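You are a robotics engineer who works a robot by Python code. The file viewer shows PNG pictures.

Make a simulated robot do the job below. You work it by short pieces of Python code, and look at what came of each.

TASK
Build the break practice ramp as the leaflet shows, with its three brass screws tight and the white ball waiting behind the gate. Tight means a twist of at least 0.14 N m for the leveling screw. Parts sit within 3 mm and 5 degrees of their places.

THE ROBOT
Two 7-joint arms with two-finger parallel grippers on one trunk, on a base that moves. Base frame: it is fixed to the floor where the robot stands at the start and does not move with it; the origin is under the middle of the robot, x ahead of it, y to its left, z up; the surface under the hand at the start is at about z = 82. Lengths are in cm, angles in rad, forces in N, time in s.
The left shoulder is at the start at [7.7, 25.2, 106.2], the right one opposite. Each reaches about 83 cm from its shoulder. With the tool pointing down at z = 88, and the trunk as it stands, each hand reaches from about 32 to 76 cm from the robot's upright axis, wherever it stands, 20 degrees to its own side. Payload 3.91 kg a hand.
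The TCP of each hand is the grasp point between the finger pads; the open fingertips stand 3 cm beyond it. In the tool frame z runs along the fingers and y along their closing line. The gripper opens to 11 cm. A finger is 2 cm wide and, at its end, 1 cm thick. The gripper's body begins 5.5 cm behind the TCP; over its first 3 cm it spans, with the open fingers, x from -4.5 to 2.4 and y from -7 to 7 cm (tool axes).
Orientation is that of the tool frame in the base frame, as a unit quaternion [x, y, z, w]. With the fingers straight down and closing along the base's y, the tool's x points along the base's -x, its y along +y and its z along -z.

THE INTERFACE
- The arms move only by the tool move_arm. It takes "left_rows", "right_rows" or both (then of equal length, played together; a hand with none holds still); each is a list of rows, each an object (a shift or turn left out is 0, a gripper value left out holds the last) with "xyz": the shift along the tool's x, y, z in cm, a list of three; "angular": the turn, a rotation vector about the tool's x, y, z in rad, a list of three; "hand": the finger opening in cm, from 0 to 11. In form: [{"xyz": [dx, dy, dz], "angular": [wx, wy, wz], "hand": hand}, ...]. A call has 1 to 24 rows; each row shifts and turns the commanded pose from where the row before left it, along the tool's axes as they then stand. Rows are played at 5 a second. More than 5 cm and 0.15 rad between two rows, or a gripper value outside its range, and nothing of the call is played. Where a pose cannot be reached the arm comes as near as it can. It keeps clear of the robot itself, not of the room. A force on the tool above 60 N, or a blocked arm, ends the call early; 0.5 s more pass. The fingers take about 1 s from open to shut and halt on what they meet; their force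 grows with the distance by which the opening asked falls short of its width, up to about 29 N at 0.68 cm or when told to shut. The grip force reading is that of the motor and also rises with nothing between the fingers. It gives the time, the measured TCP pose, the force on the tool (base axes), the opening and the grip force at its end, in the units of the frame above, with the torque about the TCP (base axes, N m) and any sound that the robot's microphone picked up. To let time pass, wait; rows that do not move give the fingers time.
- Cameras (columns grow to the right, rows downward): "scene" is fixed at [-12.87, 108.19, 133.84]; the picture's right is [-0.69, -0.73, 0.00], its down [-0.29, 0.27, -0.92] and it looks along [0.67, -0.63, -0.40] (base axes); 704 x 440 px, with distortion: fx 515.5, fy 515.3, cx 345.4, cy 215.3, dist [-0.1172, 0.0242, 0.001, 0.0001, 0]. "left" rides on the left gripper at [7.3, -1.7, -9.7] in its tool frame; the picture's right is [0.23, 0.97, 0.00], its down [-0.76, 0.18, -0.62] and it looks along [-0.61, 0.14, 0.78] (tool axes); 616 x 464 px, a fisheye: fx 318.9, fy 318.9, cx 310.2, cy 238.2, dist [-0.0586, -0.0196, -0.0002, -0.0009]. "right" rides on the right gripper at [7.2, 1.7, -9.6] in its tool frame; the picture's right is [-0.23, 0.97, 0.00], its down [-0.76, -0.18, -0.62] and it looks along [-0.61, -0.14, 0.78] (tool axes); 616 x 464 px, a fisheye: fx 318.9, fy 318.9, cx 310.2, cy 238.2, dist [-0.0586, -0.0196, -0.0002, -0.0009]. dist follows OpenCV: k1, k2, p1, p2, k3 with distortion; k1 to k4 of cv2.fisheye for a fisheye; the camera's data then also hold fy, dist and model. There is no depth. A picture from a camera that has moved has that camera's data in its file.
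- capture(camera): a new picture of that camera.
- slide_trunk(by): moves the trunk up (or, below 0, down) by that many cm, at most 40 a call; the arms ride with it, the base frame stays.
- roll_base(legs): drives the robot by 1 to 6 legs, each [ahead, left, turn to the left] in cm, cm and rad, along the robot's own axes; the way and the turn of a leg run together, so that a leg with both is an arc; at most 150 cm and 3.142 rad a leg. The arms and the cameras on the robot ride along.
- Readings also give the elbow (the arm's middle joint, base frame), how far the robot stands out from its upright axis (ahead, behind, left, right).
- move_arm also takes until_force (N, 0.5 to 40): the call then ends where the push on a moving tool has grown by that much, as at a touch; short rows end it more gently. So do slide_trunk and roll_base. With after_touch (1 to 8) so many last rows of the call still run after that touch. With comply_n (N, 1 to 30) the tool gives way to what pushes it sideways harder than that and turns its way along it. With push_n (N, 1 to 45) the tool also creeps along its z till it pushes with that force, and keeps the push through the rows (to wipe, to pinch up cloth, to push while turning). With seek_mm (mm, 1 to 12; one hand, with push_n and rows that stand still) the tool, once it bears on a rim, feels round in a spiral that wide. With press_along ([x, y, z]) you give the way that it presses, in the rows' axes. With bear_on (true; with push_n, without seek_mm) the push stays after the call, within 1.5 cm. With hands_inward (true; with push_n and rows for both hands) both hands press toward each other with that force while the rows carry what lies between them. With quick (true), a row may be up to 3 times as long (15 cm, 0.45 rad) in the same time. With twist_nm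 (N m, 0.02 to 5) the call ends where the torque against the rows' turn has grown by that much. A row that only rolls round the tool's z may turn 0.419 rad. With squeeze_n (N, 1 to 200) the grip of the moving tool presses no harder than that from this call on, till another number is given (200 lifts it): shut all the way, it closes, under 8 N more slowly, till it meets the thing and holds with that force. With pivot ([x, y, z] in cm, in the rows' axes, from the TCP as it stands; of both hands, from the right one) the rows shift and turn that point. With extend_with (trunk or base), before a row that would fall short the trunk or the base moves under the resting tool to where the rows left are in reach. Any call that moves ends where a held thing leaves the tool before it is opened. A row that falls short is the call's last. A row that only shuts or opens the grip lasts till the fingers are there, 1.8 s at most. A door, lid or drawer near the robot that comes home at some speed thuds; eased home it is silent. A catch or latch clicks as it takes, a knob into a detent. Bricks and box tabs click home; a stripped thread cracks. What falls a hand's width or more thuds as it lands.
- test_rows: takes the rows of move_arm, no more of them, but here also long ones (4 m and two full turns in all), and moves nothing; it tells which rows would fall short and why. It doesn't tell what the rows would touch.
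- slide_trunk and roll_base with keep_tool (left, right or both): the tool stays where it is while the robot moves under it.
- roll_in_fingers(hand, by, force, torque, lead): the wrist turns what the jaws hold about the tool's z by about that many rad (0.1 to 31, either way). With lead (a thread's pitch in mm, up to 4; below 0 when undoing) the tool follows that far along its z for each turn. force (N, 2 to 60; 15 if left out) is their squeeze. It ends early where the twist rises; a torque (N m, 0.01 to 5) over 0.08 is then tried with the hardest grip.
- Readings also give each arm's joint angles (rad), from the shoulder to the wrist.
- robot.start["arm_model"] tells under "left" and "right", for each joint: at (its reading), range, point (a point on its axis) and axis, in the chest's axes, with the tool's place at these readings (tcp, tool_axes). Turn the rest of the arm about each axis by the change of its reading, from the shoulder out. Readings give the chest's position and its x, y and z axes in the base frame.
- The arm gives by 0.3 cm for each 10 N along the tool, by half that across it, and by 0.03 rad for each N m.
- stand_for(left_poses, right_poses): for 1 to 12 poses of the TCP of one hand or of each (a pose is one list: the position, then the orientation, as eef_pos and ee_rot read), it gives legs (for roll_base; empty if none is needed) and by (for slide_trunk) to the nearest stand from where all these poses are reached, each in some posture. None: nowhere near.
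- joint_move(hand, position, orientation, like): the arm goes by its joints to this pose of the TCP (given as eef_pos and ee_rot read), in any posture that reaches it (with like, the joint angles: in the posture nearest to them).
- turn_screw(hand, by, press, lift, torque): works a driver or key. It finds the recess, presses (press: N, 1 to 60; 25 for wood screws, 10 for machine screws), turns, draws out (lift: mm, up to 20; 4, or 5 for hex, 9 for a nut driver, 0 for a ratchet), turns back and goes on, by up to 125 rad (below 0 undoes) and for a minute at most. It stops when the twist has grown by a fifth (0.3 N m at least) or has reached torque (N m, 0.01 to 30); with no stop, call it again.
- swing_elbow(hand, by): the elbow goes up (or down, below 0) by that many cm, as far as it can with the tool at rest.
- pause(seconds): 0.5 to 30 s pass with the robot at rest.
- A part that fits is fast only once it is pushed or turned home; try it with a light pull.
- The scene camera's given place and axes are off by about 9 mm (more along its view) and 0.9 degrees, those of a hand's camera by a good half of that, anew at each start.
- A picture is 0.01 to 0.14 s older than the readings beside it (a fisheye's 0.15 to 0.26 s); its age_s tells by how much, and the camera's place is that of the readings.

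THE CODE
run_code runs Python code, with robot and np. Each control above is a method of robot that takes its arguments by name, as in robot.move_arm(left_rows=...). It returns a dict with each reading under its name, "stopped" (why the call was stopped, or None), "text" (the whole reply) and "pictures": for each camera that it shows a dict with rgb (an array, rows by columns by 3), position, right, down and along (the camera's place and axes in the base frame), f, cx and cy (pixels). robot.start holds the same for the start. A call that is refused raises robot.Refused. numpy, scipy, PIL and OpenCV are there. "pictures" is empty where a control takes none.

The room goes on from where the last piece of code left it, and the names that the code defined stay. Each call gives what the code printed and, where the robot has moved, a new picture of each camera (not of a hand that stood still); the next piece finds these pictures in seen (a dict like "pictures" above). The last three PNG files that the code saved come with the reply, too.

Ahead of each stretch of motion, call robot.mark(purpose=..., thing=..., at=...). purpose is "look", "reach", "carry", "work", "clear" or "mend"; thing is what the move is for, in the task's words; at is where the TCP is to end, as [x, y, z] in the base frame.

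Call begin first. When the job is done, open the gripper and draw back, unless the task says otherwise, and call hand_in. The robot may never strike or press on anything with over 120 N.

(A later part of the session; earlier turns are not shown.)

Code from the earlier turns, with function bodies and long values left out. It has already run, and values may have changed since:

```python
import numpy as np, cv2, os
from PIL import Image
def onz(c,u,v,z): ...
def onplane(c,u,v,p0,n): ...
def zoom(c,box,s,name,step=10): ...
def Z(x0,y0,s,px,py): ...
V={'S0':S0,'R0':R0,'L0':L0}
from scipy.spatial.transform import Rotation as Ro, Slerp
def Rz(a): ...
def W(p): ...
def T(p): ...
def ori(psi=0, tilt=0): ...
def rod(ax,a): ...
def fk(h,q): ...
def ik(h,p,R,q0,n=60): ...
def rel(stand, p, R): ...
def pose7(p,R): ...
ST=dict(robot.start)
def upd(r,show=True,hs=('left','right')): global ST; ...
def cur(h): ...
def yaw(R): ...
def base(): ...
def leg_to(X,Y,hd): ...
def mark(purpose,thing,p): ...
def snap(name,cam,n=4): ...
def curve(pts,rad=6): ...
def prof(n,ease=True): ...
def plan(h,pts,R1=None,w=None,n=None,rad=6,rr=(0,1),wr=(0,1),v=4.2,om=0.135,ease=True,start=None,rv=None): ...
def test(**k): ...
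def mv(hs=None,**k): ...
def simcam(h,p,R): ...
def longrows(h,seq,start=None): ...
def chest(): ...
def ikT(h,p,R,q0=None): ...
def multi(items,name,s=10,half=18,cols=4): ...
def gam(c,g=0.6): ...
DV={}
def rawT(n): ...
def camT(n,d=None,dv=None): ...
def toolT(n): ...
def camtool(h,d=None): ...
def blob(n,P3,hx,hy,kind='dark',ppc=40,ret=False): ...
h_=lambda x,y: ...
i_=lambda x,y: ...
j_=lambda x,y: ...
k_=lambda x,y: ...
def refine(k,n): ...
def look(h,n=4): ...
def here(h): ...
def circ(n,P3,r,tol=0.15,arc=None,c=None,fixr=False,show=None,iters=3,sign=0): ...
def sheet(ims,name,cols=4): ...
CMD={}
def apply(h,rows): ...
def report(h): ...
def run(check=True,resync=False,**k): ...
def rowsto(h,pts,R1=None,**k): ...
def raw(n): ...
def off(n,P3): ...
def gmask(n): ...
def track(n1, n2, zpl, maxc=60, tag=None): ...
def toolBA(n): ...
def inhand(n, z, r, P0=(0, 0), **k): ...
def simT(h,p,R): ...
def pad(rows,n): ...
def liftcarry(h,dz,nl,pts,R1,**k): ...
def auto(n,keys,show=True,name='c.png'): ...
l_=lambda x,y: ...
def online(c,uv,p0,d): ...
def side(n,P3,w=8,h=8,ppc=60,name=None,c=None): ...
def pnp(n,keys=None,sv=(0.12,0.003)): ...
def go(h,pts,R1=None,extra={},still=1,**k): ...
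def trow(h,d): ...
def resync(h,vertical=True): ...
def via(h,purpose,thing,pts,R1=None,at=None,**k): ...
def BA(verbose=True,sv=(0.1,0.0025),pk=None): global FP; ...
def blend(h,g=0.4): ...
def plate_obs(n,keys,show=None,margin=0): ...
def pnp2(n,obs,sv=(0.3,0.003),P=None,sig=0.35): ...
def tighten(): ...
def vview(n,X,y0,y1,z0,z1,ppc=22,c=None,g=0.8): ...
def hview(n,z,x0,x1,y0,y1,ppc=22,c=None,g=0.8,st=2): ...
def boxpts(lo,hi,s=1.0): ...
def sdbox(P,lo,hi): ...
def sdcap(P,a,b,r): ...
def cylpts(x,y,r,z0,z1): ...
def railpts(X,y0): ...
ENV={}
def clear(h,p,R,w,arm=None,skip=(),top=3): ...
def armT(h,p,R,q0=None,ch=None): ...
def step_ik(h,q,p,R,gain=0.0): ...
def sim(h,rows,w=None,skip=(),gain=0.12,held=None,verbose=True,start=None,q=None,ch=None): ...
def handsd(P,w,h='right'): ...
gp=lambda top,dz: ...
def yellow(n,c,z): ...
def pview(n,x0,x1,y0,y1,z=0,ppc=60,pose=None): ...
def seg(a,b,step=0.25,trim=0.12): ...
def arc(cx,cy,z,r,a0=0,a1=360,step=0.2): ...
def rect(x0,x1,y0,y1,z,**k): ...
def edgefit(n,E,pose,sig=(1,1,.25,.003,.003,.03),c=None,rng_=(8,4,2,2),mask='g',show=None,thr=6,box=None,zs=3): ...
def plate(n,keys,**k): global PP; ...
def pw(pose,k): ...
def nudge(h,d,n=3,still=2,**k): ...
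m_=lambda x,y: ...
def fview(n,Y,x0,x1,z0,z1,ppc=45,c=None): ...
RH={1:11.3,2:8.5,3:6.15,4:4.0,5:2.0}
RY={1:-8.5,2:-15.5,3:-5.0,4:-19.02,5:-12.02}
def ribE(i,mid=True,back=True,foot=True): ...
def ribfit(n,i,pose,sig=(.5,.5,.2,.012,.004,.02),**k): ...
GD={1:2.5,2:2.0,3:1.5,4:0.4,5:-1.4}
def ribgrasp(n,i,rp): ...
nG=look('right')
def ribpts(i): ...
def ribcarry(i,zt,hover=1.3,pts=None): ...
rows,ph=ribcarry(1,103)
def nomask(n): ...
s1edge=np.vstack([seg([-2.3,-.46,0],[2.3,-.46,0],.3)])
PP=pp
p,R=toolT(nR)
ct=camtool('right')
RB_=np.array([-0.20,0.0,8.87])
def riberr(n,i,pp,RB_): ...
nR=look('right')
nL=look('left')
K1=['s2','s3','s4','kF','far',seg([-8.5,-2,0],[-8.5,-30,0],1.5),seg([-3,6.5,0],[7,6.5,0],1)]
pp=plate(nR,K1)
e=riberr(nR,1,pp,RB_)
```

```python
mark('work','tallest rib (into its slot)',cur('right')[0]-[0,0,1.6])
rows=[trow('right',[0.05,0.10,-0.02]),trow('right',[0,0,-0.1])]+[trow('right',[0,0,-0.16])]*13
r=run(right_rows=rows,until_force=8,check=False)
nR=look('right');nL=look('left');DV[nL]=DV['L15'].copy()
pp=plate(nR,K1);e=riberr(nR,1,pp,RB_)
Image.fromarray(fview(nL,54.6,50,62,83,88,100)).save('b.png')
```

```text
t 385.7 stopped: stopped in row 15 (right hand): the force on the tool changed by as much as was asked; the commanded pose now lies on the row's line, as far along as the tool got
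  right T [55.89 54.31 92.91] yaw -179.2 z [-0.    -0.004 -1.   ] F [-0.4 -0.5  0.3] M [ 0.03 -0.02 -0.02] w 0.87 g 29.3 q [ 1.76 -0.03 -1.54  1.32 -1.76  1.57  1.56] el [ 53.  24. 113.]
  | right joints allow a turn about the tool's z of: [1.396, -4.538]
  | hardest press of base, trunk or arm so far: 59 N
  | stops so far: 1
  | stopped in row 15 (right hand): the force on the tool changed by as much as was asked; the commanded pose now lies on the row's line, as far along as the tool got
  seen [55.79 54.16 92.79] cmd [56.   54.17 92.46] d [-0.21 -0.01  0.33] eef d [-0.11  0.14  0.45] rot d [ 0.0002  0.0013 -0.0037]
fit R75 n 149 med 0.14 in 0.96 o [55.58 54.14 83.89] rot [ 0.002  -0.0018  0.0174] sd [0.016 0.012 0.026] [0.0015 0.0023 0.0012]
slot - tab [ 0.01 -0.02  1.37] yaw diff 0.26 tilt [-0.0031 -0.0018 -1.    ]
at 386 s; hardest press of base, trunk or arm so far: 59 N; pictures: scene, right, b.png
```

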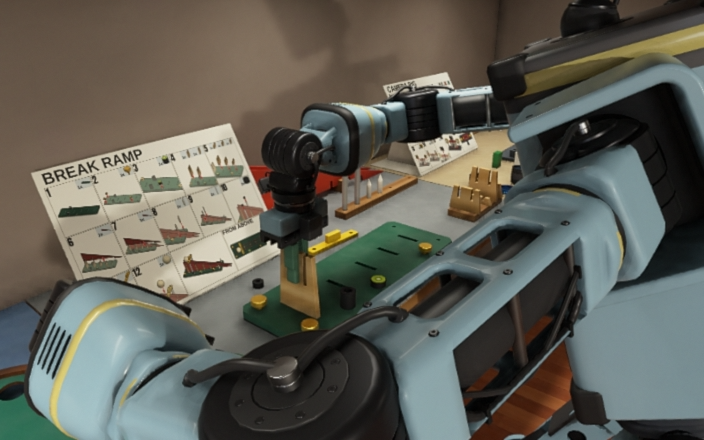

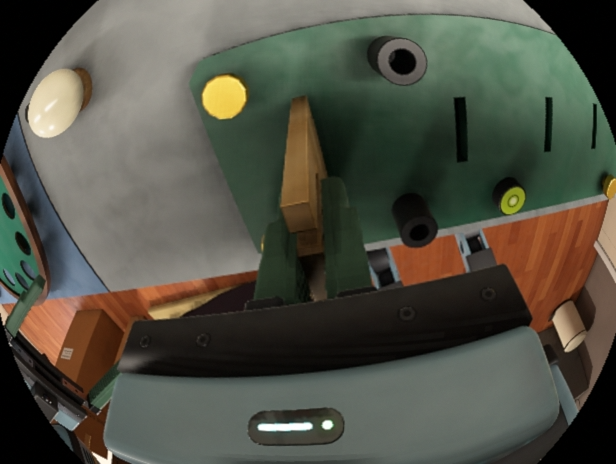

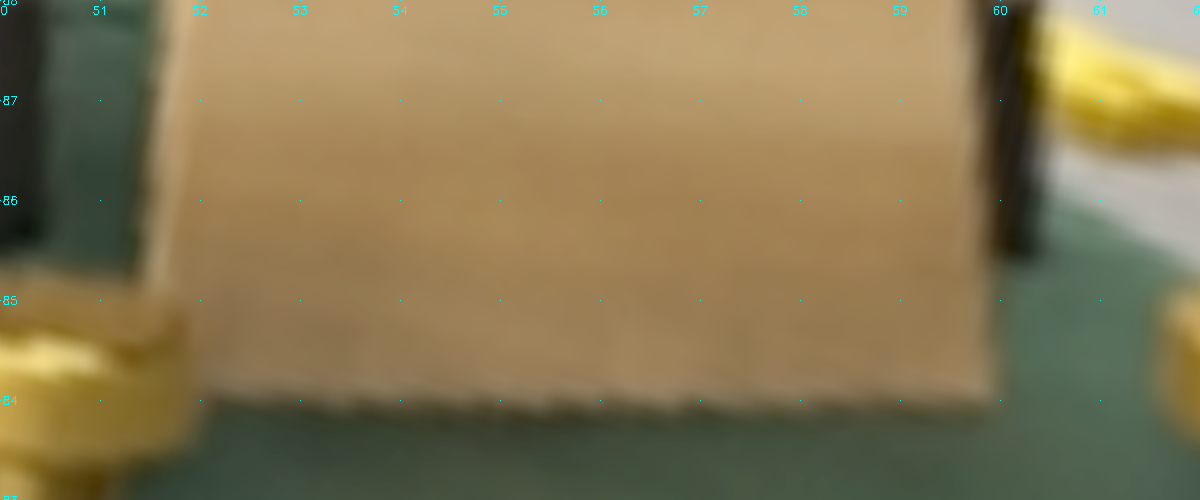

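```python
mark('work','tallest rib (press home, light pull)',cur('right')[0])
r=run(right_rows=[{}]*3,push_n=18,check=False)
z0=cur('right')[0][2]
r=run(right_rows=[trow('right',[0,0,0.2]),trow('right',[0,0,0.2]),trow('right',[0,0,0.15]),trow('right',[0,0,0.1]),{},{},{}],check=False)
print([l for l in r['text'].split('\n') if 'right_mean' in l])
nR=look('right');nL=look('left');DV[nL]=DV['L15'].copy()
pp=plate(nR,K1);e=riberr(nR,1,pp,RB_)
Image.fromarray(fview(nL,54.6,50,62,83,88,100)).save('b.png')
```

```text
t 386.5 stopped: None
  right T [55.89 54.31 92.91] yaw -179.2 z [-0.    -0.004 -1.   ] F [ 0.2 -2.9 19.8] M [-0.18  0.08  0.  ] w 0.87 g 29.3 q [ 1.76 -0.03 -1.54  1.31 -1.76  1.56  1.55] el [ 53.  24. 113.]
  | right joints allow a turn about the tool's z of: [1.396, -4.538]
  | hardest press of base, trunk or arm so far: 59 N
  | stops so far: 1
  seen [55.79 54.17 92.78] cmd [55.84 54.23 92.85] d [-0.05 -0.06 -0.07] eef d [0.05 0.07 0.06] rot d [ 0.0005  0.0013 -0.0038]
t 388.0 stopped: None
  right T [55.89 54.32 92.91] yaw -179.1 z [-0.    -0.004 -1.   ] F [-0.4 -0.5  3.5] M [-0.02  0.01  0.01] w 0.87 g 28.9 q [ 1.76 -0.03 -1.54  1.32 -1.76  1.57  1.56] el [ 53.  24. 113.]
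  | right joints allow a turn about the tool's z of: [1.396, -4.538]
  | hardest press of base, trunk or arm so far: 59 N
  | stops so far: 1
  seen [55.79 54.18 92.79] cmd [55.84 54.24 93.5 ] d [-0.05 -0.06 -0.7 ] eef d [ 0.05  0.08 -0.59] rot d [ 0.      0.0014 -0.0035]
['right_mean force: [0.06, -0.67, 3.23]']
fit R77 n 149 med 0.13 in 0.96 o [55.58 54.14 83.9 ] rot [ 0.001  -0.0015  0.0174] sd [0.015 0.012 0.026] [0.0015 0.0023 0.0011]
slot - tab [ 0.01 -0.03  1.38] yaw diff 0.24 tilt [-0.0029 -0.001  -1.    ]
at 388 s; hardest press of base, trunk or arm so far: 59 N; pictures: scene, b.png
```

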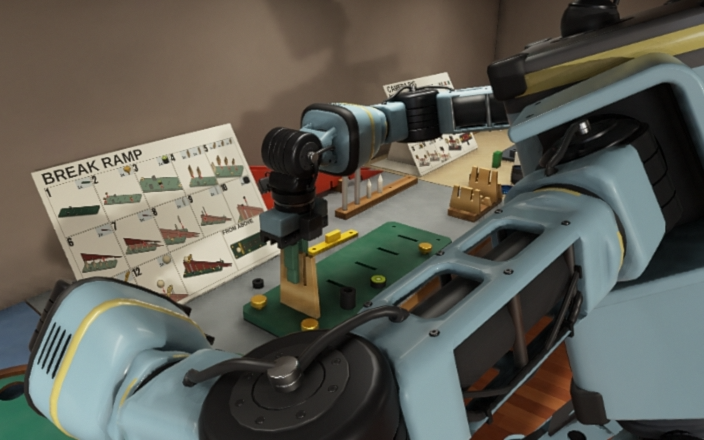

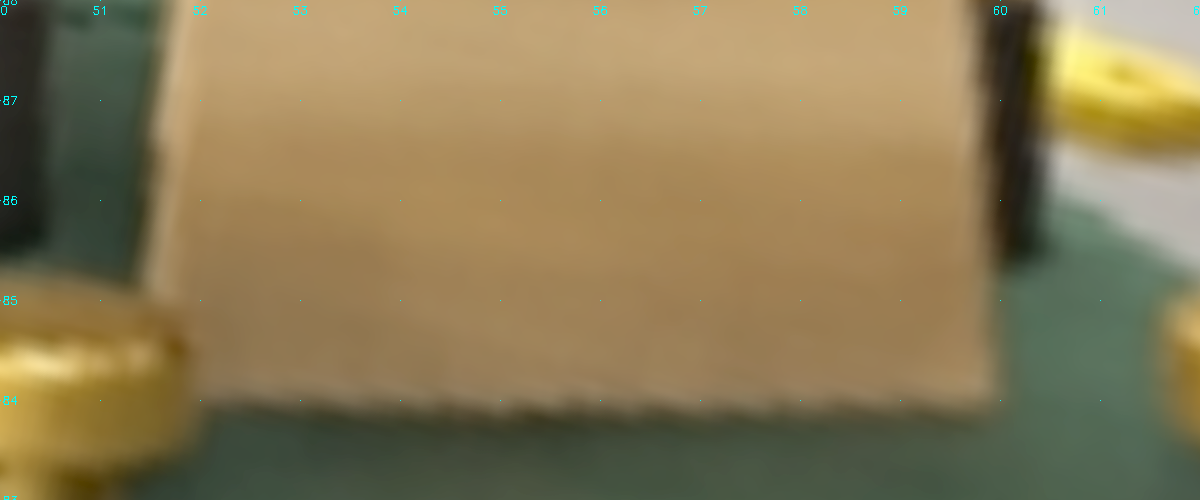

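```python
r=run(right_rows=[trow('right',[0,0,0.15]),trow('right',[0,0,0.14]),{},{},{}],check=False)
def meanF(r,h='right'):
    print('  mean force',r.get(h+'_mean force'))
meanF(r)
nR=look('right');pp=plate(nR,K1);e=riberr(nR,1,pp,RB_)
```

```text
t 389.1 stopped: None
  right T [56.02 54.24 93.07] yaw -179.2 z [-0.    -0.004 -1.   ] F [-0.9  0.1  0.1] M [0.01 0.01 0.  ] w 0.87 g 29.5 q [ 1.76 -0.03 -1.54  1.32 -1.76  1.57  1.56] el [ 53.  23. 113.]
  | right joints allow a turn about the tool's z of: [1.396, -4.538]
  | hardest press of base, trunk or arm so far: 59 N
  | stops so far: 1
  seen [55.78 54.03 92.87] cmd [55.84 54.24 93.79] d [-0.07 -0.21 -0.91] eef d [ 0.18 -0.   -0.72] rot d [-0.0024  0.0021 -0.0015]
  mean force [-0.01, 0.04, -0.55]
fit R79 n 150 med 0.13 in 0.95 o [55.56 53.98 83.89] rot [-0.0003 -0.002   0.0189] sd [0.016 0.012 0.026] [0.0015 0.0023 0.0012]
slot - tab [ 0.01 -0.02  1.28] yaw diff 0.22 tilt [-0.0041 -0.002  -1.    ]
at 389 s; hardest press of base, trunk or arm so far: 59 N; pictures: scene
```

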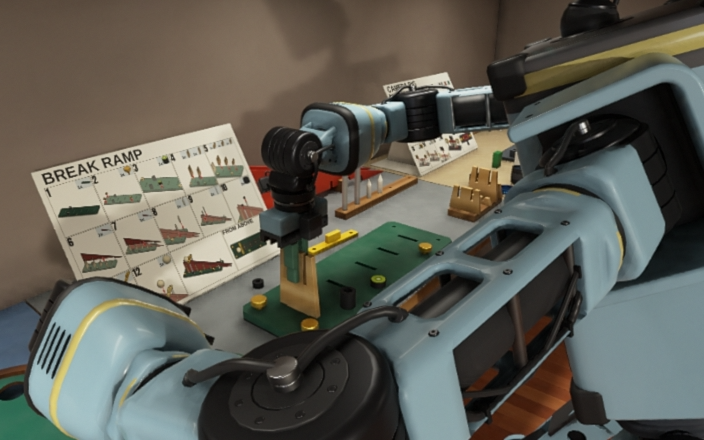

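```python
mark('work','tallest rib (lift clear, press home again)',cur('right')[0]-[0,0,0.1])
r=run(right_rows=[trow('right',[0,0,d]) for d in(.3,.5,.5,.25)]+[{}],check=False)
nR=look('right');pp=plate(nR,K1);e=riberr(nR,1,pp,RB_)
rows=[trow('right',[e[0]*.7,e[1]*.7,-0.05])]+[trow('right',[0,0,-0.2])]*12
r=run(right_rows=rows,until_force=8,check=False)
nR=look('right');pp=plate(nR,K1);e=riberr(nR,1,pp,RB_)
if e[2]>1.2:
    r=run(right_rows=[{}]*5,push_n=32,check=False);meanF(r)
    nR=look('right');pp=plate(nR,K1);e=riberr(nR,1,pp,RB_)
    f=T(ST['right_wrist_force'])[2];d=f/25+0.17
    r=run(right_rows=[trow('right',[0,0,d*a]) for a in(.35,.3,.2,.15)]+[{}]*3,check=False);meanF(r)
    nR=look('right');pp=plate(nR,K1);e=riberr(nR,1,pp,RB_)
```

```text
t 390.4 stopped: None
  right T [55.93 54.05 94.56] yaw -179.2 z [-0.    -0.004 -1.   ] F [-0.4 -1.1 -1. ] M [-0.05  0.01  0.04] w 0.87 g 29.4 q [ 1.78 -0.02 -1.52  1.34 -1.74  1.59  1.56] el [ 54.  23. 114.]
  | right joints allow a turn about the tool's z of: [1.396, -4.538]
  | hardest press of base, trunk or arm so far: 59 N
  | stops so far: 1
  seen [55.91 54.04 94.47] cmd [55.84 54.24 95.34] d [ 0.07 -0.2  -0.86] eef d [ 0.09 -0.19 -0.78] rot d [-0.0013  0.0008 -0.0035]
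fit R80 n 158 med 0.15 in 0.97 o [55.77 54.13 84.06] rot [ 0.     -0.0021  0.017 ] sd [0.017 0.012 0.028] [0.0015 0.0024 0.0012]
slot - tab [ 0.07  0.11 -0.15] yaw diff 0.22 tilt [-0.0029 -0.0013 -1.    ]
t 393.3 stopped: stopped in row 12 (right hand): the force on the tool changed by as much as was asked; the commanded pose now lies on the row's line, as far along as the tool got
  right T [55.81 54.23 92.94] yaw -179.1 z [-0.    -0.006 -1.   ] F [-0.8 -0.5  0.1] M [-0.08 -0.02  0.03] w 0.87 g 28.7 q [ 1.76 -0.03 -1.54  1.31 -1.76  1.57  1.55] el [ 53.  24. 113.]
  | right joints allow a turn about the tool's z of: [1.396, -4.538]
  | hardest press of base, trunk or arm so far: 59 N
  | stops so far: 1
  | stopped in row 12 (right hand): the force on the tool changed by as much as was asked; the commanded pose now lies on the row's line, as far along as the tool got
  seen [55.83 54.17 92.97] cmd [55.89 54.31 92.89] d [-0.05 -0.15  0.08] eef d [-0.08 -0.09  0.05] rot d [-0.0061  0.0006  0.0011]
fit R81 n 150 med 0.12 in 0.98 o [55.6  54.06 84.09] rot [-0.0004 -0.0017  0.0204] sd [0.016 0.012 0.025] [0.0015 0.0023 0.0012]
slot - tab [-0.03 -0.04  1.39] yaw diff 0.16 tilt [-0.0024 -0.0057 -1.    ]
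t 394.5 stopped: None
  right T [55.87 54.41 92.71] yaw -179.1 z [ 0.004 -0.004 -1.   ] F [ 2.5 -5.3 30.2] M [-0.38  0.08  0.08] w 0.87 g 29.7 q [ 1.75 -0.04 -1.54  1.3  -1.76  1.56  1.55] el [ 53.  24. 113.]
  | right joints allow a turn about the tool's z of: [1.745, -4.538]
  | hardest press of base, trunk or arm so far: 59 N
  | stops so far: 1
  seen [55.74 54.27 92.62] cmd [55.82 54.2  92.95] d [-0.08  0.07 -0.33] eef d [ 0.04  0.21 -0.24] rot d [-0.0069 -0.0012 -0.0022]
  mean force [1.86, -3.87, 21.17]
fit R82 n 149 med 0.14 in 0.97 o [55.5  54.15 83.98] rot [-0.0006 -0.0015  0.0173] sd [0.016 0.012 0.026] [0.0015 0.0023 0.0012]
slot - tab [-0.05 -0.05  1.63] yaw diff 0.16 tilt [-4.0e-04 -6.4e-03 -1.0e+00]
t 396.0 stopped: None
  right T [55.83 54.45 92.72] yaw -179.2 z [ 0.003 -0.012 -1.   ] F [ 1.2 -3.5 -0.6] M [-0.24 -0.1   0.03] w 0.87 g 29.1 q [ 1.76 -0.04 -1.54  1.31 -1.76  1.57  1.56] el [ 53.  24. 113.]
  | right joints allow a turn about the tool's z of: [1.396, -4.538]
  | hardest press of base, trunk or arm so far: 59 N
  | stops so far: 1
  seen [55.65 54.31 92.79] cmd [55.8  54.34 94.04] d [-0.15 -0.03 -1.26] eef d [ 0.03  0.1  -1.32] rot d [-0.0102 -0.0026 -0.0015]
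  mean force [1.37, -2.8, -0.3]
fit R83 n 149 med 0.13 in 0.96 o [55.46 54.16 84.13] rot [ 0.0003 -0.0015  0.0185] sd [0.016 0.012 0.025] [0.0015 0.0023 0.0012]
slot - tab [-0.02 -0.04  1.61] yaw diff 0.19 tilt [ 9.000e-04 -1.060e-02 -9.999e-01]
at 396 s; hardest press of base, trunk or arm so far: 59 N; pictures: scene, right
```

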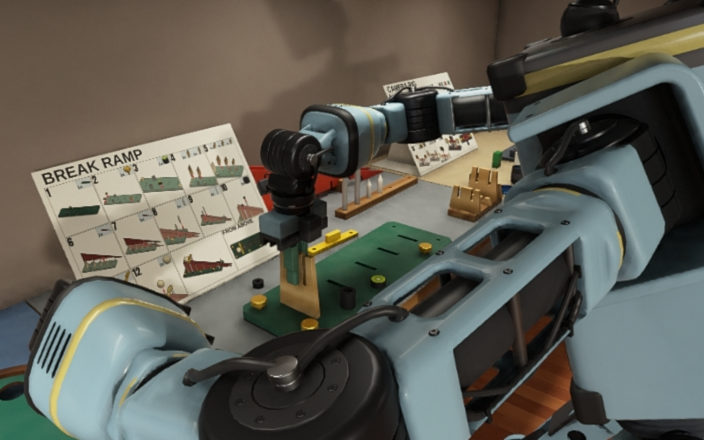

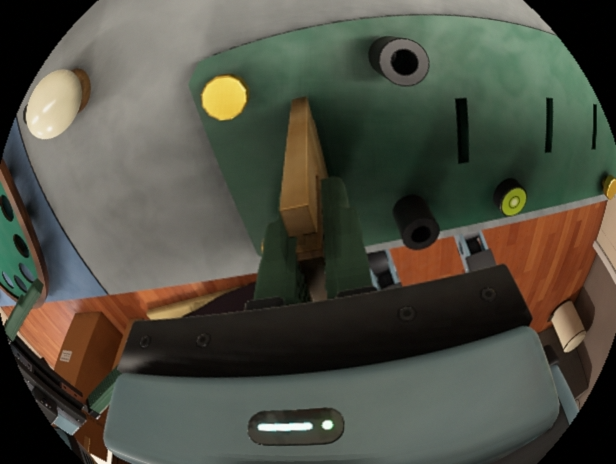

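```python
r=run(right_rows=[trow('right',[0.02,-0.08,0.08]),trow('right',[0.01,-0.03,0.08]),{},{},{}],check=False);meanF(r)
nR=look('right');pp=plate(nR,K1);e=riberr(nR,1,pp,RB_)
nL=look('left');DV[nL]=DV['L15'].copy();Image.fromarray(fview(nL,54.6,50,62,83,88,100)).save('b.png')
```

```text
t 397.1 stopped: None
  right T [55.9  54.36 92.75] yaw -179.1 z [ 0.002 -0.006 -1.   ] F [ 0.2 -1.4 -1.4] M [-0.09 -0.04  0.05] w 0.87 g 29.1 q [ 1.76 -0.04 -1.54  1.31 -1.76  1.57  1.56] el [ 53.  24. 113.]
  | right joints allow a turn about the tool's z of: [1.396, -4.538]
  | hardest press of base, trunk or arm so far: 59 N
  | stops so far: 1
  seen [55.83 54.27 92.72] cmd [55.83 54.23 94.2 ] d [-0.01  0.04 -1.48] eef d [ 0.07  0.13 -1.45] rot d [-0.0059  0.001  -0.0009]
  mean force [0.25, -1.16, -0.98]
fit R84 n 149 med 0.13 in 0.95 o [55.62 54.16 83.97] rot [-0.0006 -0.0015  0.0185] sd [0.016 0.012 0.026] [0.0016 0.0023 0.0012]
slot - tab [ 0.   -0.05  1.52] yaw diff 0.16 tilt [-0.0026 -0.0053 -1.    ]
at 397 s; hardest press of base, trunk or arm so far: 59 N; pictures: scene, b.png
```

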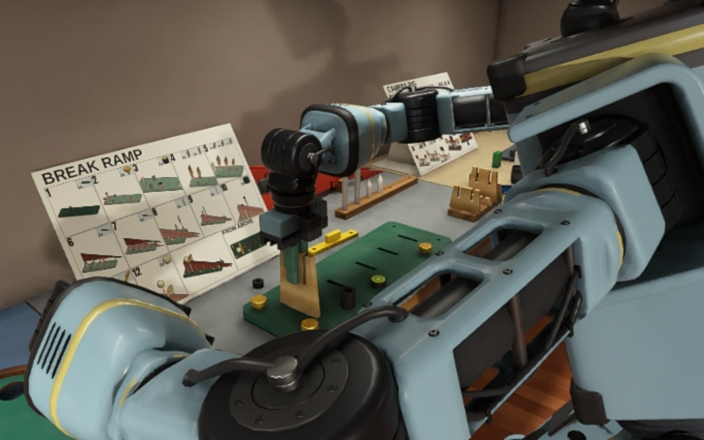

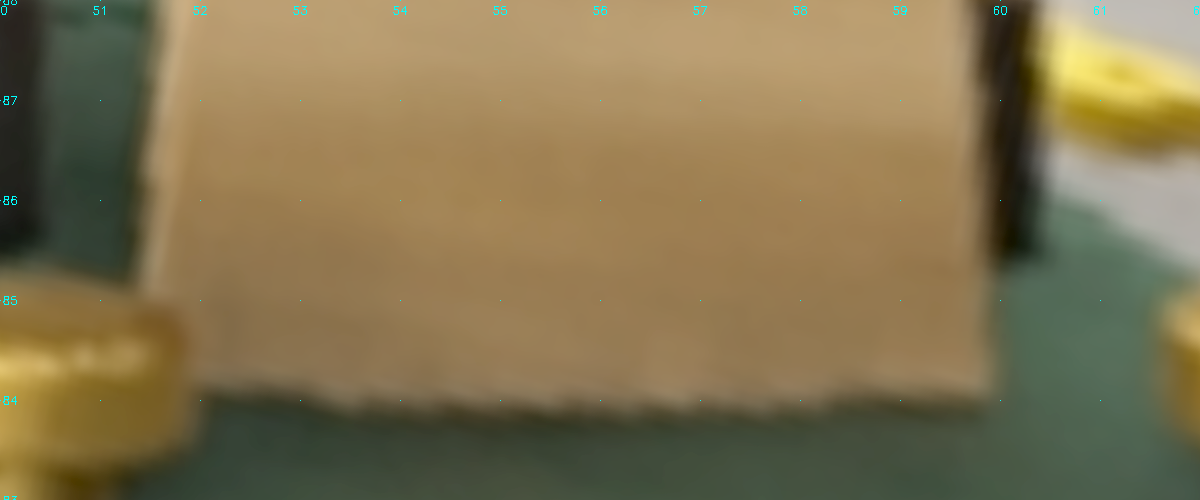

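```python
mark('clear','tallest rib',cur('right')[0])
r=run(right_rows=[trow('right',[0,-0.03,-0.15]),trow('right',[0,0,-0.15]),{},{'hand':2.4}],check=False)
def ribenv(i):
    s=pw(PP,'s%d'%i);ENV['R%d'%i]=boxpts(s+[-4.2,-.45,0],s+[4.2,.45,RH[i]])
ribenv(1)
def toRib(i,zt,hov=4.6):
    resync('right',False);blend('right',0.0);p0=CMD['right'][0];CMD['right']=(p0,Ro.from_matrix([CMD['right'][1],ori(yaw(CMD['right'][1]))]).mean().as_matrix())
    ph=np.array([54.28,RY[i],83.55+RH[i]+hov])
    rows=rowsto('right',[[p0[0],p0[1],zt],[ph[0],ph[1],max(ph[2]+3,zt-5)],ph],ori(180),rad=[3,4],v=4.6,w=2.4)
    sim('right',rows,gain=0);mark('reach','rib %d'%i,[ph[0],ph[1],83.55+RH[i]-GD[i]]);run(right_rows=pad(rows,min(24,len(rows)+3)))
toRib(2,101.5)
def ribE(i,mid=True,back=True,foot=True):
    H=RH[i];t=.44;E=[rect(2.15,3.36,-t,t,H,step=.15)]
    if back:E+=[seg([-3.36,-t,H],[-3.36,t,H],.12),seg([-3.36,t,H],[-2.15,t,H],.15),seg([-3.36,-t,H],[-2.15,-t,H],.15)]
    if mid:E+=[seg([-1.45,t,H],[1.45,t,H]),seg([-1.45,-t,H],[1.45,-t,H])]
    E+=[seg([3.36,s*t,H],[4.2,s*t,0],min(.4,H/10)) for s in(1,-1)]
    if foot:E+=[seg([4.2,-t,0],[4.2,t,0],.08)]
    return np.vstack(E)
nR=look('right');rp=ribfit(nR,2,([54.28,RY[2],83.55],np.eye(3)),show='a.png',zs=5,rng_=(6,3,2,2))
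```

```text
t 398.2 stopped: None
  right T [55.91 54.31 92.46] yaw -179.0 z [-0.004  0.002 -1.   ] F [ 0.3 -0.6 -1.3] M [ 0.03 -0.    0.02] w 2.43 g 0.0 q [ 1.75 -0.03 -1.54  1.32 -1.76  1.56  1.55] el [ 53.  24. 112.]
  | right joints allow a turn about the tool's z of: [1.396, -4.538]
  | hardest press of base, trunk or arm so far: 59 N
  | stops so far: 1
  seen [55.75 54.16 92.46] cmd [55.83 54.2  93.9 ] d [-0.09 -0.04 -1.45] eef d [ 0.08  0.11 -1.44] rot d [0.0035 0.0041 0.    ]
20 rows; clear [(0.6, 'R1', 0), (1.7, 'rib2', 19), (6.0, 'socks', 0), (6.1, 'rib4', 19), (6.2, 'screws', 0), (7.2, 'rib3', 15)] q [ 1.67  1.83 -1.45  1.88 -1.55  1.41  0.27] elbow end [ 24. -21. 120.] min z 113.0
t 403.0 stopped: None
  right T [ 54.54 -15.59  96.71] yaw 179.9 z [ 0.004 -0.    -1.   ] F [ 1.6 -0.8  0.4] M [ 0.01 -0.02 -0.02] w 2.43 g 0.1 q [ 1.67  1.83 -1.45  1.87 -1.55  1.41  0.27] el [ 24. -21. 120.]
  | right joints allow a turn about the tool's z of: [2.618, -3.142]
  | hardest press of base, trunk or arm so far: 59 N
  | stops so far: 1
  seen [ 54.28 -15.82  96.7 ] cmd [ 54.28 -15.5   96.65] d [-0.   -0.32  0.05] eef d [ 0.26 -0.09  0.06] rot d [-0.0009 -0.0017  0.    ]
fit R86 n 124 med 0.26 in 0.77 o [ 54.1  -15.6   83.75] rot [-0.0113  0.0056  0.0135] sd [0.026 0.033 0.056] [0.0038 0.0025 0.0031]
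at 403 s; hardest press of base, trunk or arm so far: 59 N; pictures: scene, right, a.png
```

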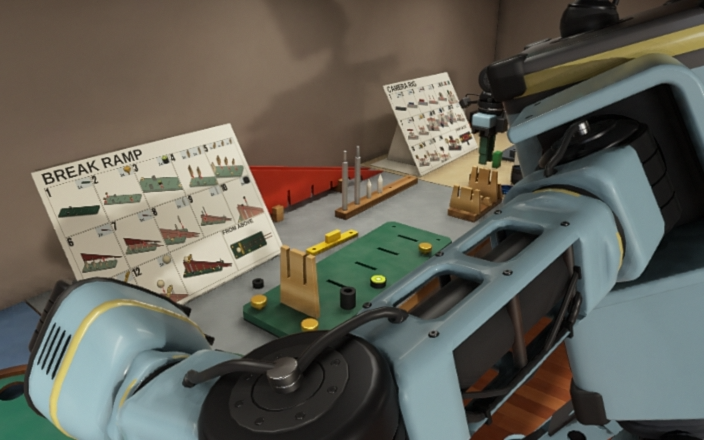

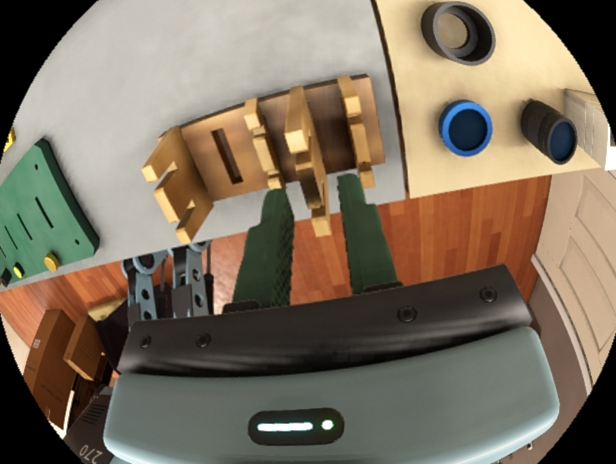

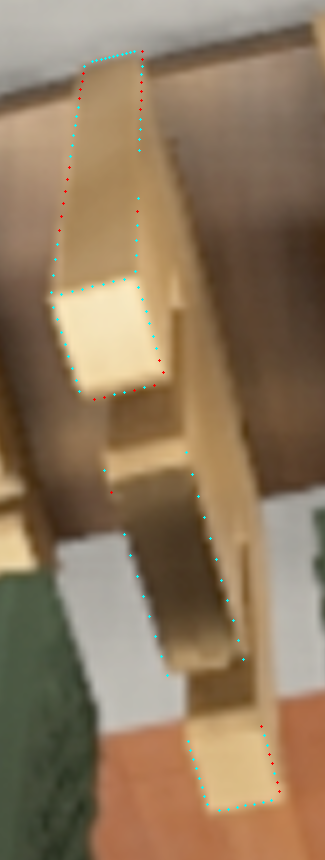

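```python
def ribE(i,mid=True,back=True,foot=True):
    H=RH[i];t=.452;E=[rect(2.14,3.38,-t,t,H,step=.15)]
    if back:E+=[seg([-3.38,-t,H],[-3.38,t,H],.12),seg([-3.38,t,H],[-2.15,t,H],.15),seg([-3.38,-t,H],[-2.15,-t,H],.15)]
    if mid:E+=[seg([-1.45,t,H],[1.45,t,H]),seg([-1.45,-t,H],[1.45,-t,H])]
    E+=[seg([3.38,s*t,H],[4.2,s*t,0],min(.4,H/10)) for s in(1,-1)]
    if foot:E+=[seg([4.2,-t,0],[4.2,t,0],.08)]
    return np.vstack(E)
def ribinhand(n,i,show=None,x0=0.):
    p,R=toolT(n);Rr=R@ori(180).T
    o,Ro_2=ribfit(n,i,(p+R@[x0,0,RH[i]-GD[i]],Rr),sig=(.3,.04,.2,.003,.004,.004),mid=False,back=False,mask=nomask(n),show=show,zs=6,rng_=(7,4,2,2))
    rb=R.T@(o-p);print('shoulder centre in tool',rb.round(2));return rb
print('check on rib 1:');ribinhand('R71',1,'b.png')
def ribpick(i,rp):
    tg,Rg=ribgrasp(nR,i,(rp[0]+rp[1]@[0,0,RH[i]]-[0,0,RH[i]],Rz(0.5*np.arctan2(rp[1][1,0],rp[1][0,0]))))
    rows=rowsto('right',[[tg[0],tg[1],CMD['right'][0][2]-1.3],tg],Rg,v=1.8,rad=1.2,w=2.2,rr=(0,.4))+[{},{}]
    run(right_rows=rows)
    n=look('right');p,R=toolT(n)
    r2=ribfit(n,i,rp,sig=(.5,.5,.2,.01,.003,.01),mid=False,back=False,mask=nomask(n));e=R.T@(r2[0]+r2[1]@[0,0,RH[i]-GD[i]]-p);print('rib in tool',e.round(2))
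    if abs(e[0])<.4 and abs(e[1])<.3:
        run(right_rows=[{'hand':0},{}],check=False);n=look('right');print(n);return ribinhand(n,i,'a.png',e[0])
rp=ribfit(nR,2,([54.2,RY[2],83.6],np.eye(3)),rng_=(6,3,2,2))
RB_=ribpick(2,rp)
```

```text
check on rib 1:
fit R71 n 86 med 0.23 in 0.87 o [55.29 54.15 86.42] rot [-0.      0.0008  0.0138] sd [0.025 0.021 0.081] [0.0015 0.0027 0.0036]
shoulder centre in tool [-0.2  -0.    8.93]
fit R86 n 124 med 0.25 in 0.76 o [ 54.08 -15.61  83.69] rot [-0.0132  0.0034  0.0143] sd [0.024 0.032 0.054] [0.0037 0.0024 0.0031]
target [ 54.24 -15.39  90.2 ] yaw 0.38
t 404.5 stopped: None
  right T [ 54.12 -15.13  90.26] yaw -179.6 z [ 0.004 -0.    -1.   ] F [ 0.7 -0.   0.1] M [ 0.03 -0.02  0.  ] w 2.23 g 0.1 q [ 1.58  1.78 -1.57  1.85 -1.6   1.21  0.29] el [ 25. -21. 120.]
  | right joints allow a turn about the tool's z of: [2.618, -3.316]
  | hardest press of base, trunk or arm so far: 59 N
  | stops so far: 1
  seen [ 54.06 -15.29  90.22] cmd [ 54.24 -15.39  90.2 ] d [-0.18  0.1   0.02] eef d [-0.13  0.26  0.06] rot d [ 0.0017 -0.0006  0.0019]
fit R87 n 79 med 0.28 in 0.76 o [ 54.1  -15.54  83.5 ] rot [-0.0074  0.0033  0.0146] sd [0.025 0.044 0.077] [0.003  0.0025 0.0087]
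rib in tool [0.06 0.21 0.22]
t 405.3 stopped: None
  right T [ 54.27 -15.18  90.22] yaw -179.3 z [ 0.006 -0.004 -1.   ] F [ 0.6 -2.  -0.5] M [-0.14 -0.05  0.05] w 0.84 g 29.5 q [ 1.58  1.78 -1.56  1.85 -1.6   1.21  0.29] el [ 25. -21. 120.]
  | right joints allow a turn about the tool's z of: [2.618, -3.316]
  | hardest press of base, trunk or arm so far: 59 N
  | stops so far: 1
  seen [ 54.07 -15.34  90.23] cmd [ 54.24 -15.39  90.2 ] d [-0.17  0.05  0.04] eef d [0.03 0.21 0.02] rot d [-0.0034 -0.0017  0.0015]
R88
fit R88 n 78 med 0.26 in 0.74 o [ 54.13 -15.33  83.49] rot [-0.0061  0.0009  0.0087] sd [0.025 0.022 0.079] [0.0021 0.0029 0.0036]
shoulder centre in tool [ 0.04 -0.03  6.74]
at 405 s; hardest press of base, trunk or arm so far: 59 N; pictures: scene, right, b.png, a.png
```

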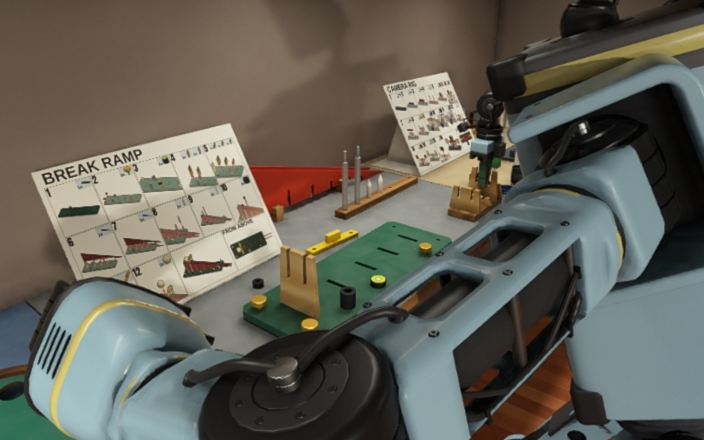

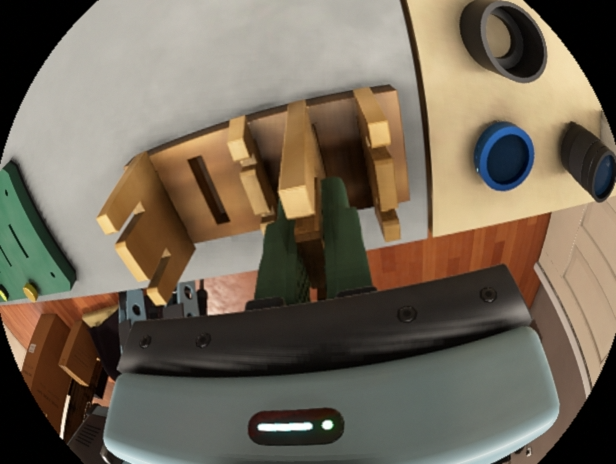

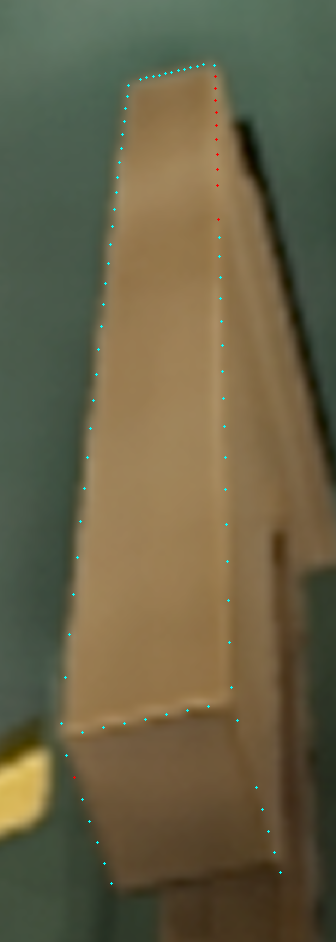

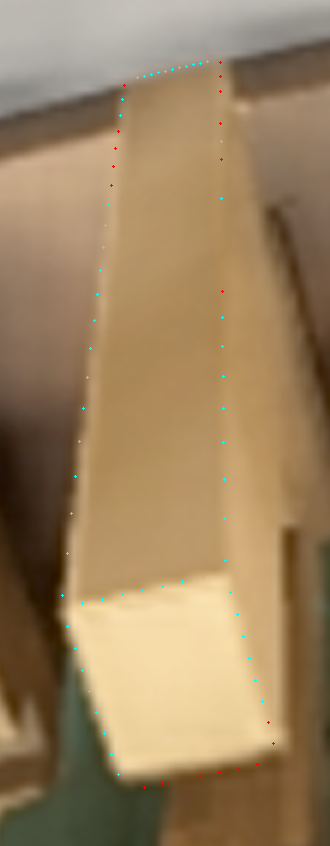

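```python
import inspect
print(cur('right')); print(list(ENV.keys())); print(PP)
```

```text
(array([ 54.2725793 , -15.17872316,  90.22      ]), array([[ 0.99991439,  0.01177233,  0.00571185],
       [ 0.01179753, -0.99992073, -0.00439911],
       [ 0.00565961,  0.00446612, -0.99997401]]))
['leaf', 'railN', 'railF', 'blocks', 'posts', 'pins', 'strip', 'rib3', 'rib5', 'rib2', 'rib4', 'wall', 'socks', 'screws', 'gate', 'ball', 'leaf2', 'vialp', 'R1']
(array([55.65934635, 54.05760526, 83.95050294]), array([[ 9.99840886e-01, -1.77778444e-02, -1.46664574e-03],
       [ 1.77780091e-02,  9.99841954e-01,  9.92757857e-05],
       [ 1.46464903e-03, -1.25334031e-04,  9.99998920e-01]]))
at 405 s; hardest press of base, trunk or arm so far: 59 N; pictures: none, as the robot has not moved
```

```python
ENV.pop('rib2',None); blend('right',0.4)
print(CMD['right'])
rows,ph=ribcarry(2,100.5); print(ph, len(rows))
print(test(right_rows=rows) if False else robot.test_rows(right_rows=rows)['text'])
```

```text
(array([ 54.17369705, -15.25774193,  90.22636855]), array([[ 0.99996659,  0.00804036,  0.00147466],
       [ 0.00804267, -0.99996642, -0.0015715 ],
       [ 0.00146198,  0.0015833 , -0.99999768]]))
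21 rows; clear [(1.8, 'rib4', 0), (2.3, 'held-rib5', 0), (2.4, 'rib5', 0), (2.8, 'held-rib4', 0), (2.9, 'held-rib3', 7), (3.1, 'held-vialp', 20)] q [ 1.7   0.3  -1.47  1.72 -1.8   1.63  1.61] elbow end [ 55.  13. 111.] min z 111.0
[55.84601372 43.55926474 93.15181895] 24
every row is in reach
at 405 s; hardest press of base, trunk or arm so far: 59 N; pictures: scene
```

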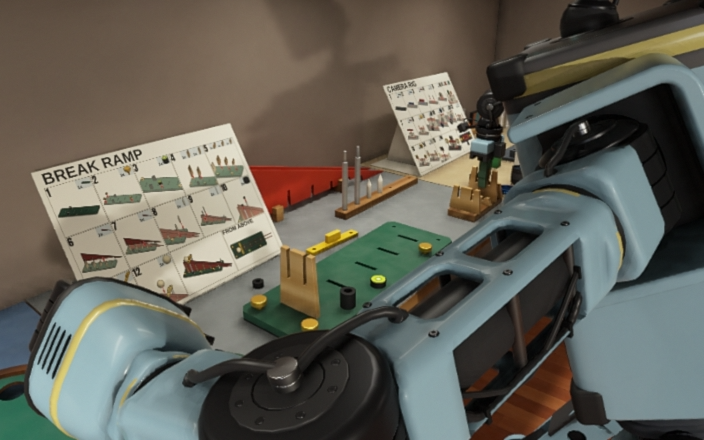

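```python
mark('carry','rib 2',ph-[0,0,2.7]); r=run(right_rows=rows)
n=look('right'); print(n)
RB_=ribinhand(n,2,'a.png',RB_[0])
pp=plate(n,['s2','s3','kF','kN','far','near','vh'] ,show='b.png'); e=riberr(n,2,pp,RB_)
```

```text
t 410.2 stopped: None
  right T [55.99 43.58 93.09] yaw -179.1 z [-0.004  0.004 -1.   ] F [-0.  -0.8 -0.7] M [-0.01 -0.03  0.02] w 0.84 g 28.8 q [ 1.72  0.3  -1.49  1.71 -1.78  1.61  1.61] el [ 55.  13. 111.]
  | right joints allow a turn about the tool's z of: [1.571, -4.538]
  | hardest press of base, trunk or arm so far: 59 N
  | stops so far: 1
  seen [55.89 43.6  92.99] cmd [55.85 43.56 93.15] d [ 0.05  0.04 -0.16] eef d [ 0.14  0.02 -0.06] rot d [ 0.0046  0.0035 -0.0024]
R89
fit R89 n 75 med 0.22 in 0.89 o [55.97 43.63 86.43] rot [0.0047 0.004  0.0157] sd [0.024 0.02  0.081] [0.0019 0.0029 0.0037]
shoulder centre in tool [ 0.1  -0.    6.57]
fit R89 n 148 med 0.17 in 0.83 o [55.63 54.14 83.89] rot [-0.0013 -0.0023  0.0187] sd [0.018 0.01  0.04 ] [0.002  0.0021 0.0011]
slot - tab [-0.14  0.01 -1.13] yaw diff 0.19 tilt [-0.0057  0.006  -1.    ]
at 410 s; hardest press of base, trunk or arm so far: 59 N; pictures: scene, right, a.png, b.png
```

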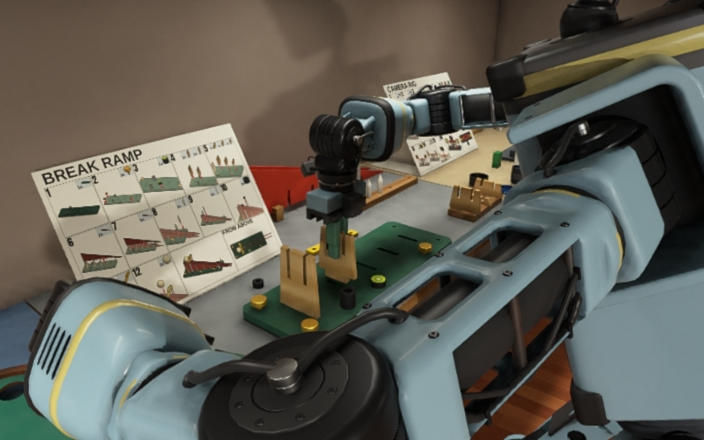

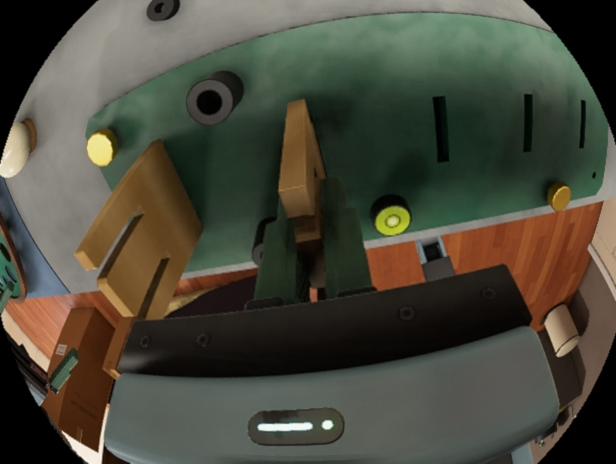

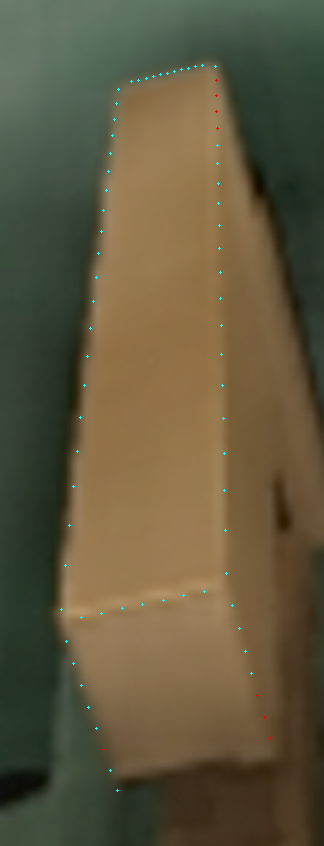

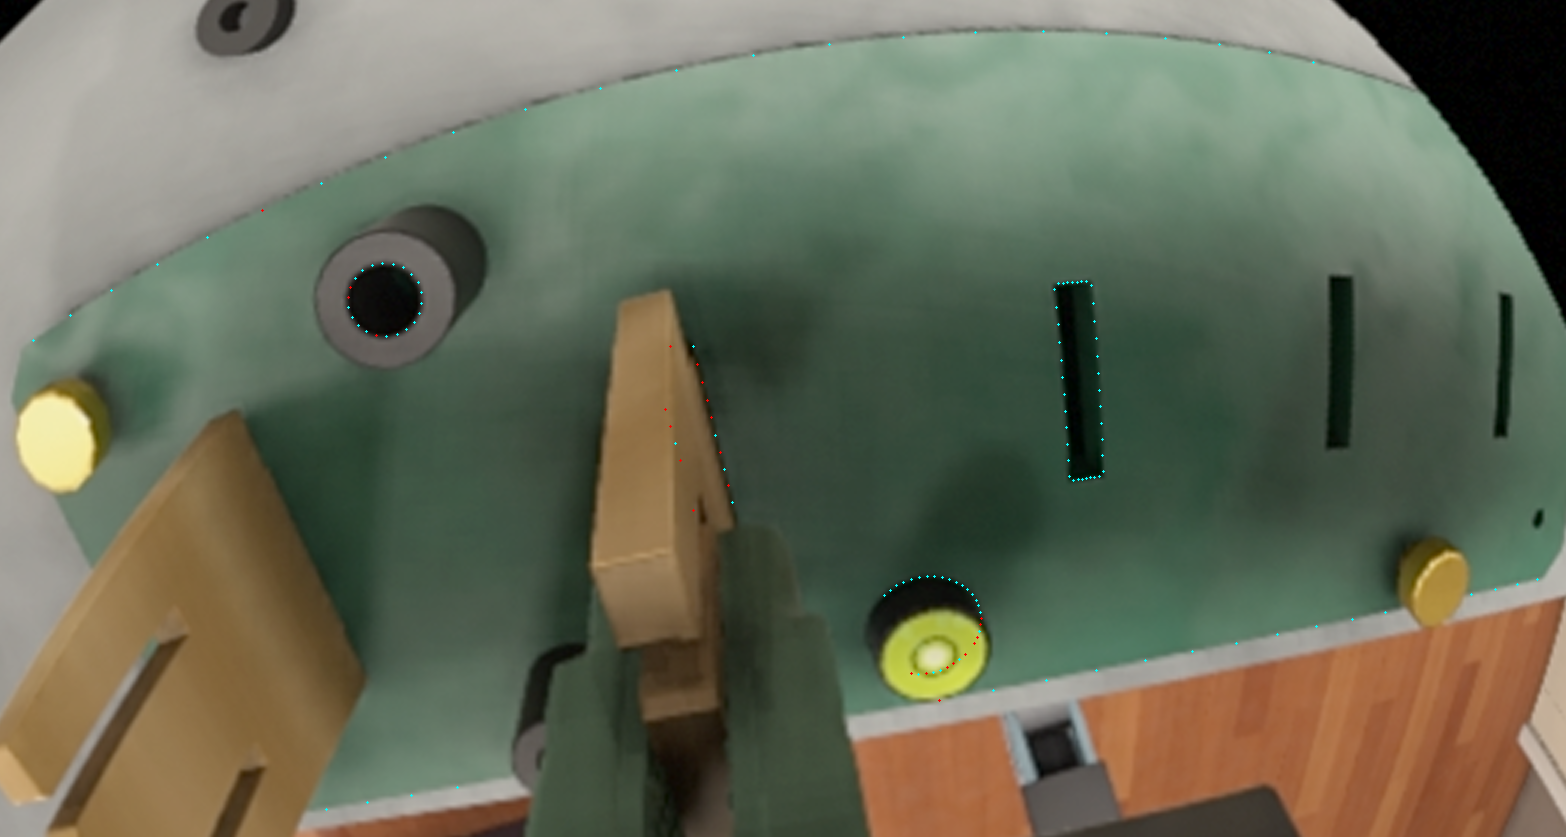

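```python
KEY2=['s3','s4','s5','kF','far','near']
pp=plate(n,KEY2); e=riberr(n,2,pp,RB_)
nudge('right',[e[0]*0.8,e[1]*0.8,-0.8])
n=look('right'); RB_=ribinhand(n,2,None,RB_[0]); pp=plate(n,KEY2,show='b.png'); e=riberr(n,2,pp,RB_)
```

```text
fit R89 n 162 med 0.13 in 1.00 o [55.63 54.15 83.9 ] rot [-0.0018 -0.0023  0.0188] sd [0.017 0.011 0.041] [0.0015 0.0021 0.0009]
slot - tab [-0.14  0.01 -1.11] yaw diff 0.19 tilt [-0.0057  0.0064 -1.    ]
t 411.3 stopped: None
  right T [55.63 43.54 92.42] yaw -179.1 z [-0.004  0.004 -1.   ] F [0.6 0.3 0.7] M [-0.02 -0.02  0.04] w 0.84 g 29.4 q [ 1.71  0.3  -1.5   1.72 -1.79  1.6   1.62] el [ 55.  12. 111.]
  | right joints allow a turn about the tool's z of: [1.396, -4.538]
  | hardest press of base, trunk or arm so far: 59 N
  | stops so far: 1
  seen [55.58 43.46 92.36] cmd [55.74 43.57 92.35] d [-0.16 -0.11  0.01] eef d [-0.11 -0.03  0.07] rot d [ 0.0056  0.0046 -0.0031]
fit R90 n 83 med 0.26 in 0.83 o [55.61 43.51 85.65] rot [0.0043 0.0078 0.0142] sd [0.024 0.02  0.075] [0.0019 0.0028 0.0036]
shoulder centre in tool [ 0.07 -0.01  6.71]
fit R90 n 160 med 0.13 in 0.96 o [55.59 54.09 83.98] rot [-0.0004 -0.002   0.0179] sd [0.018 0.011 0.038] [0.0015 0.002  0.0009]
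slot - tab [ 0.17  0.08 -0.26] yaw diff 0.19 tilt [-0.0065  0.0061 -1.    ]
at 411 s; hardest press of base, trunk or arm so far: 59 N; pictures: scene, right, b.png
```

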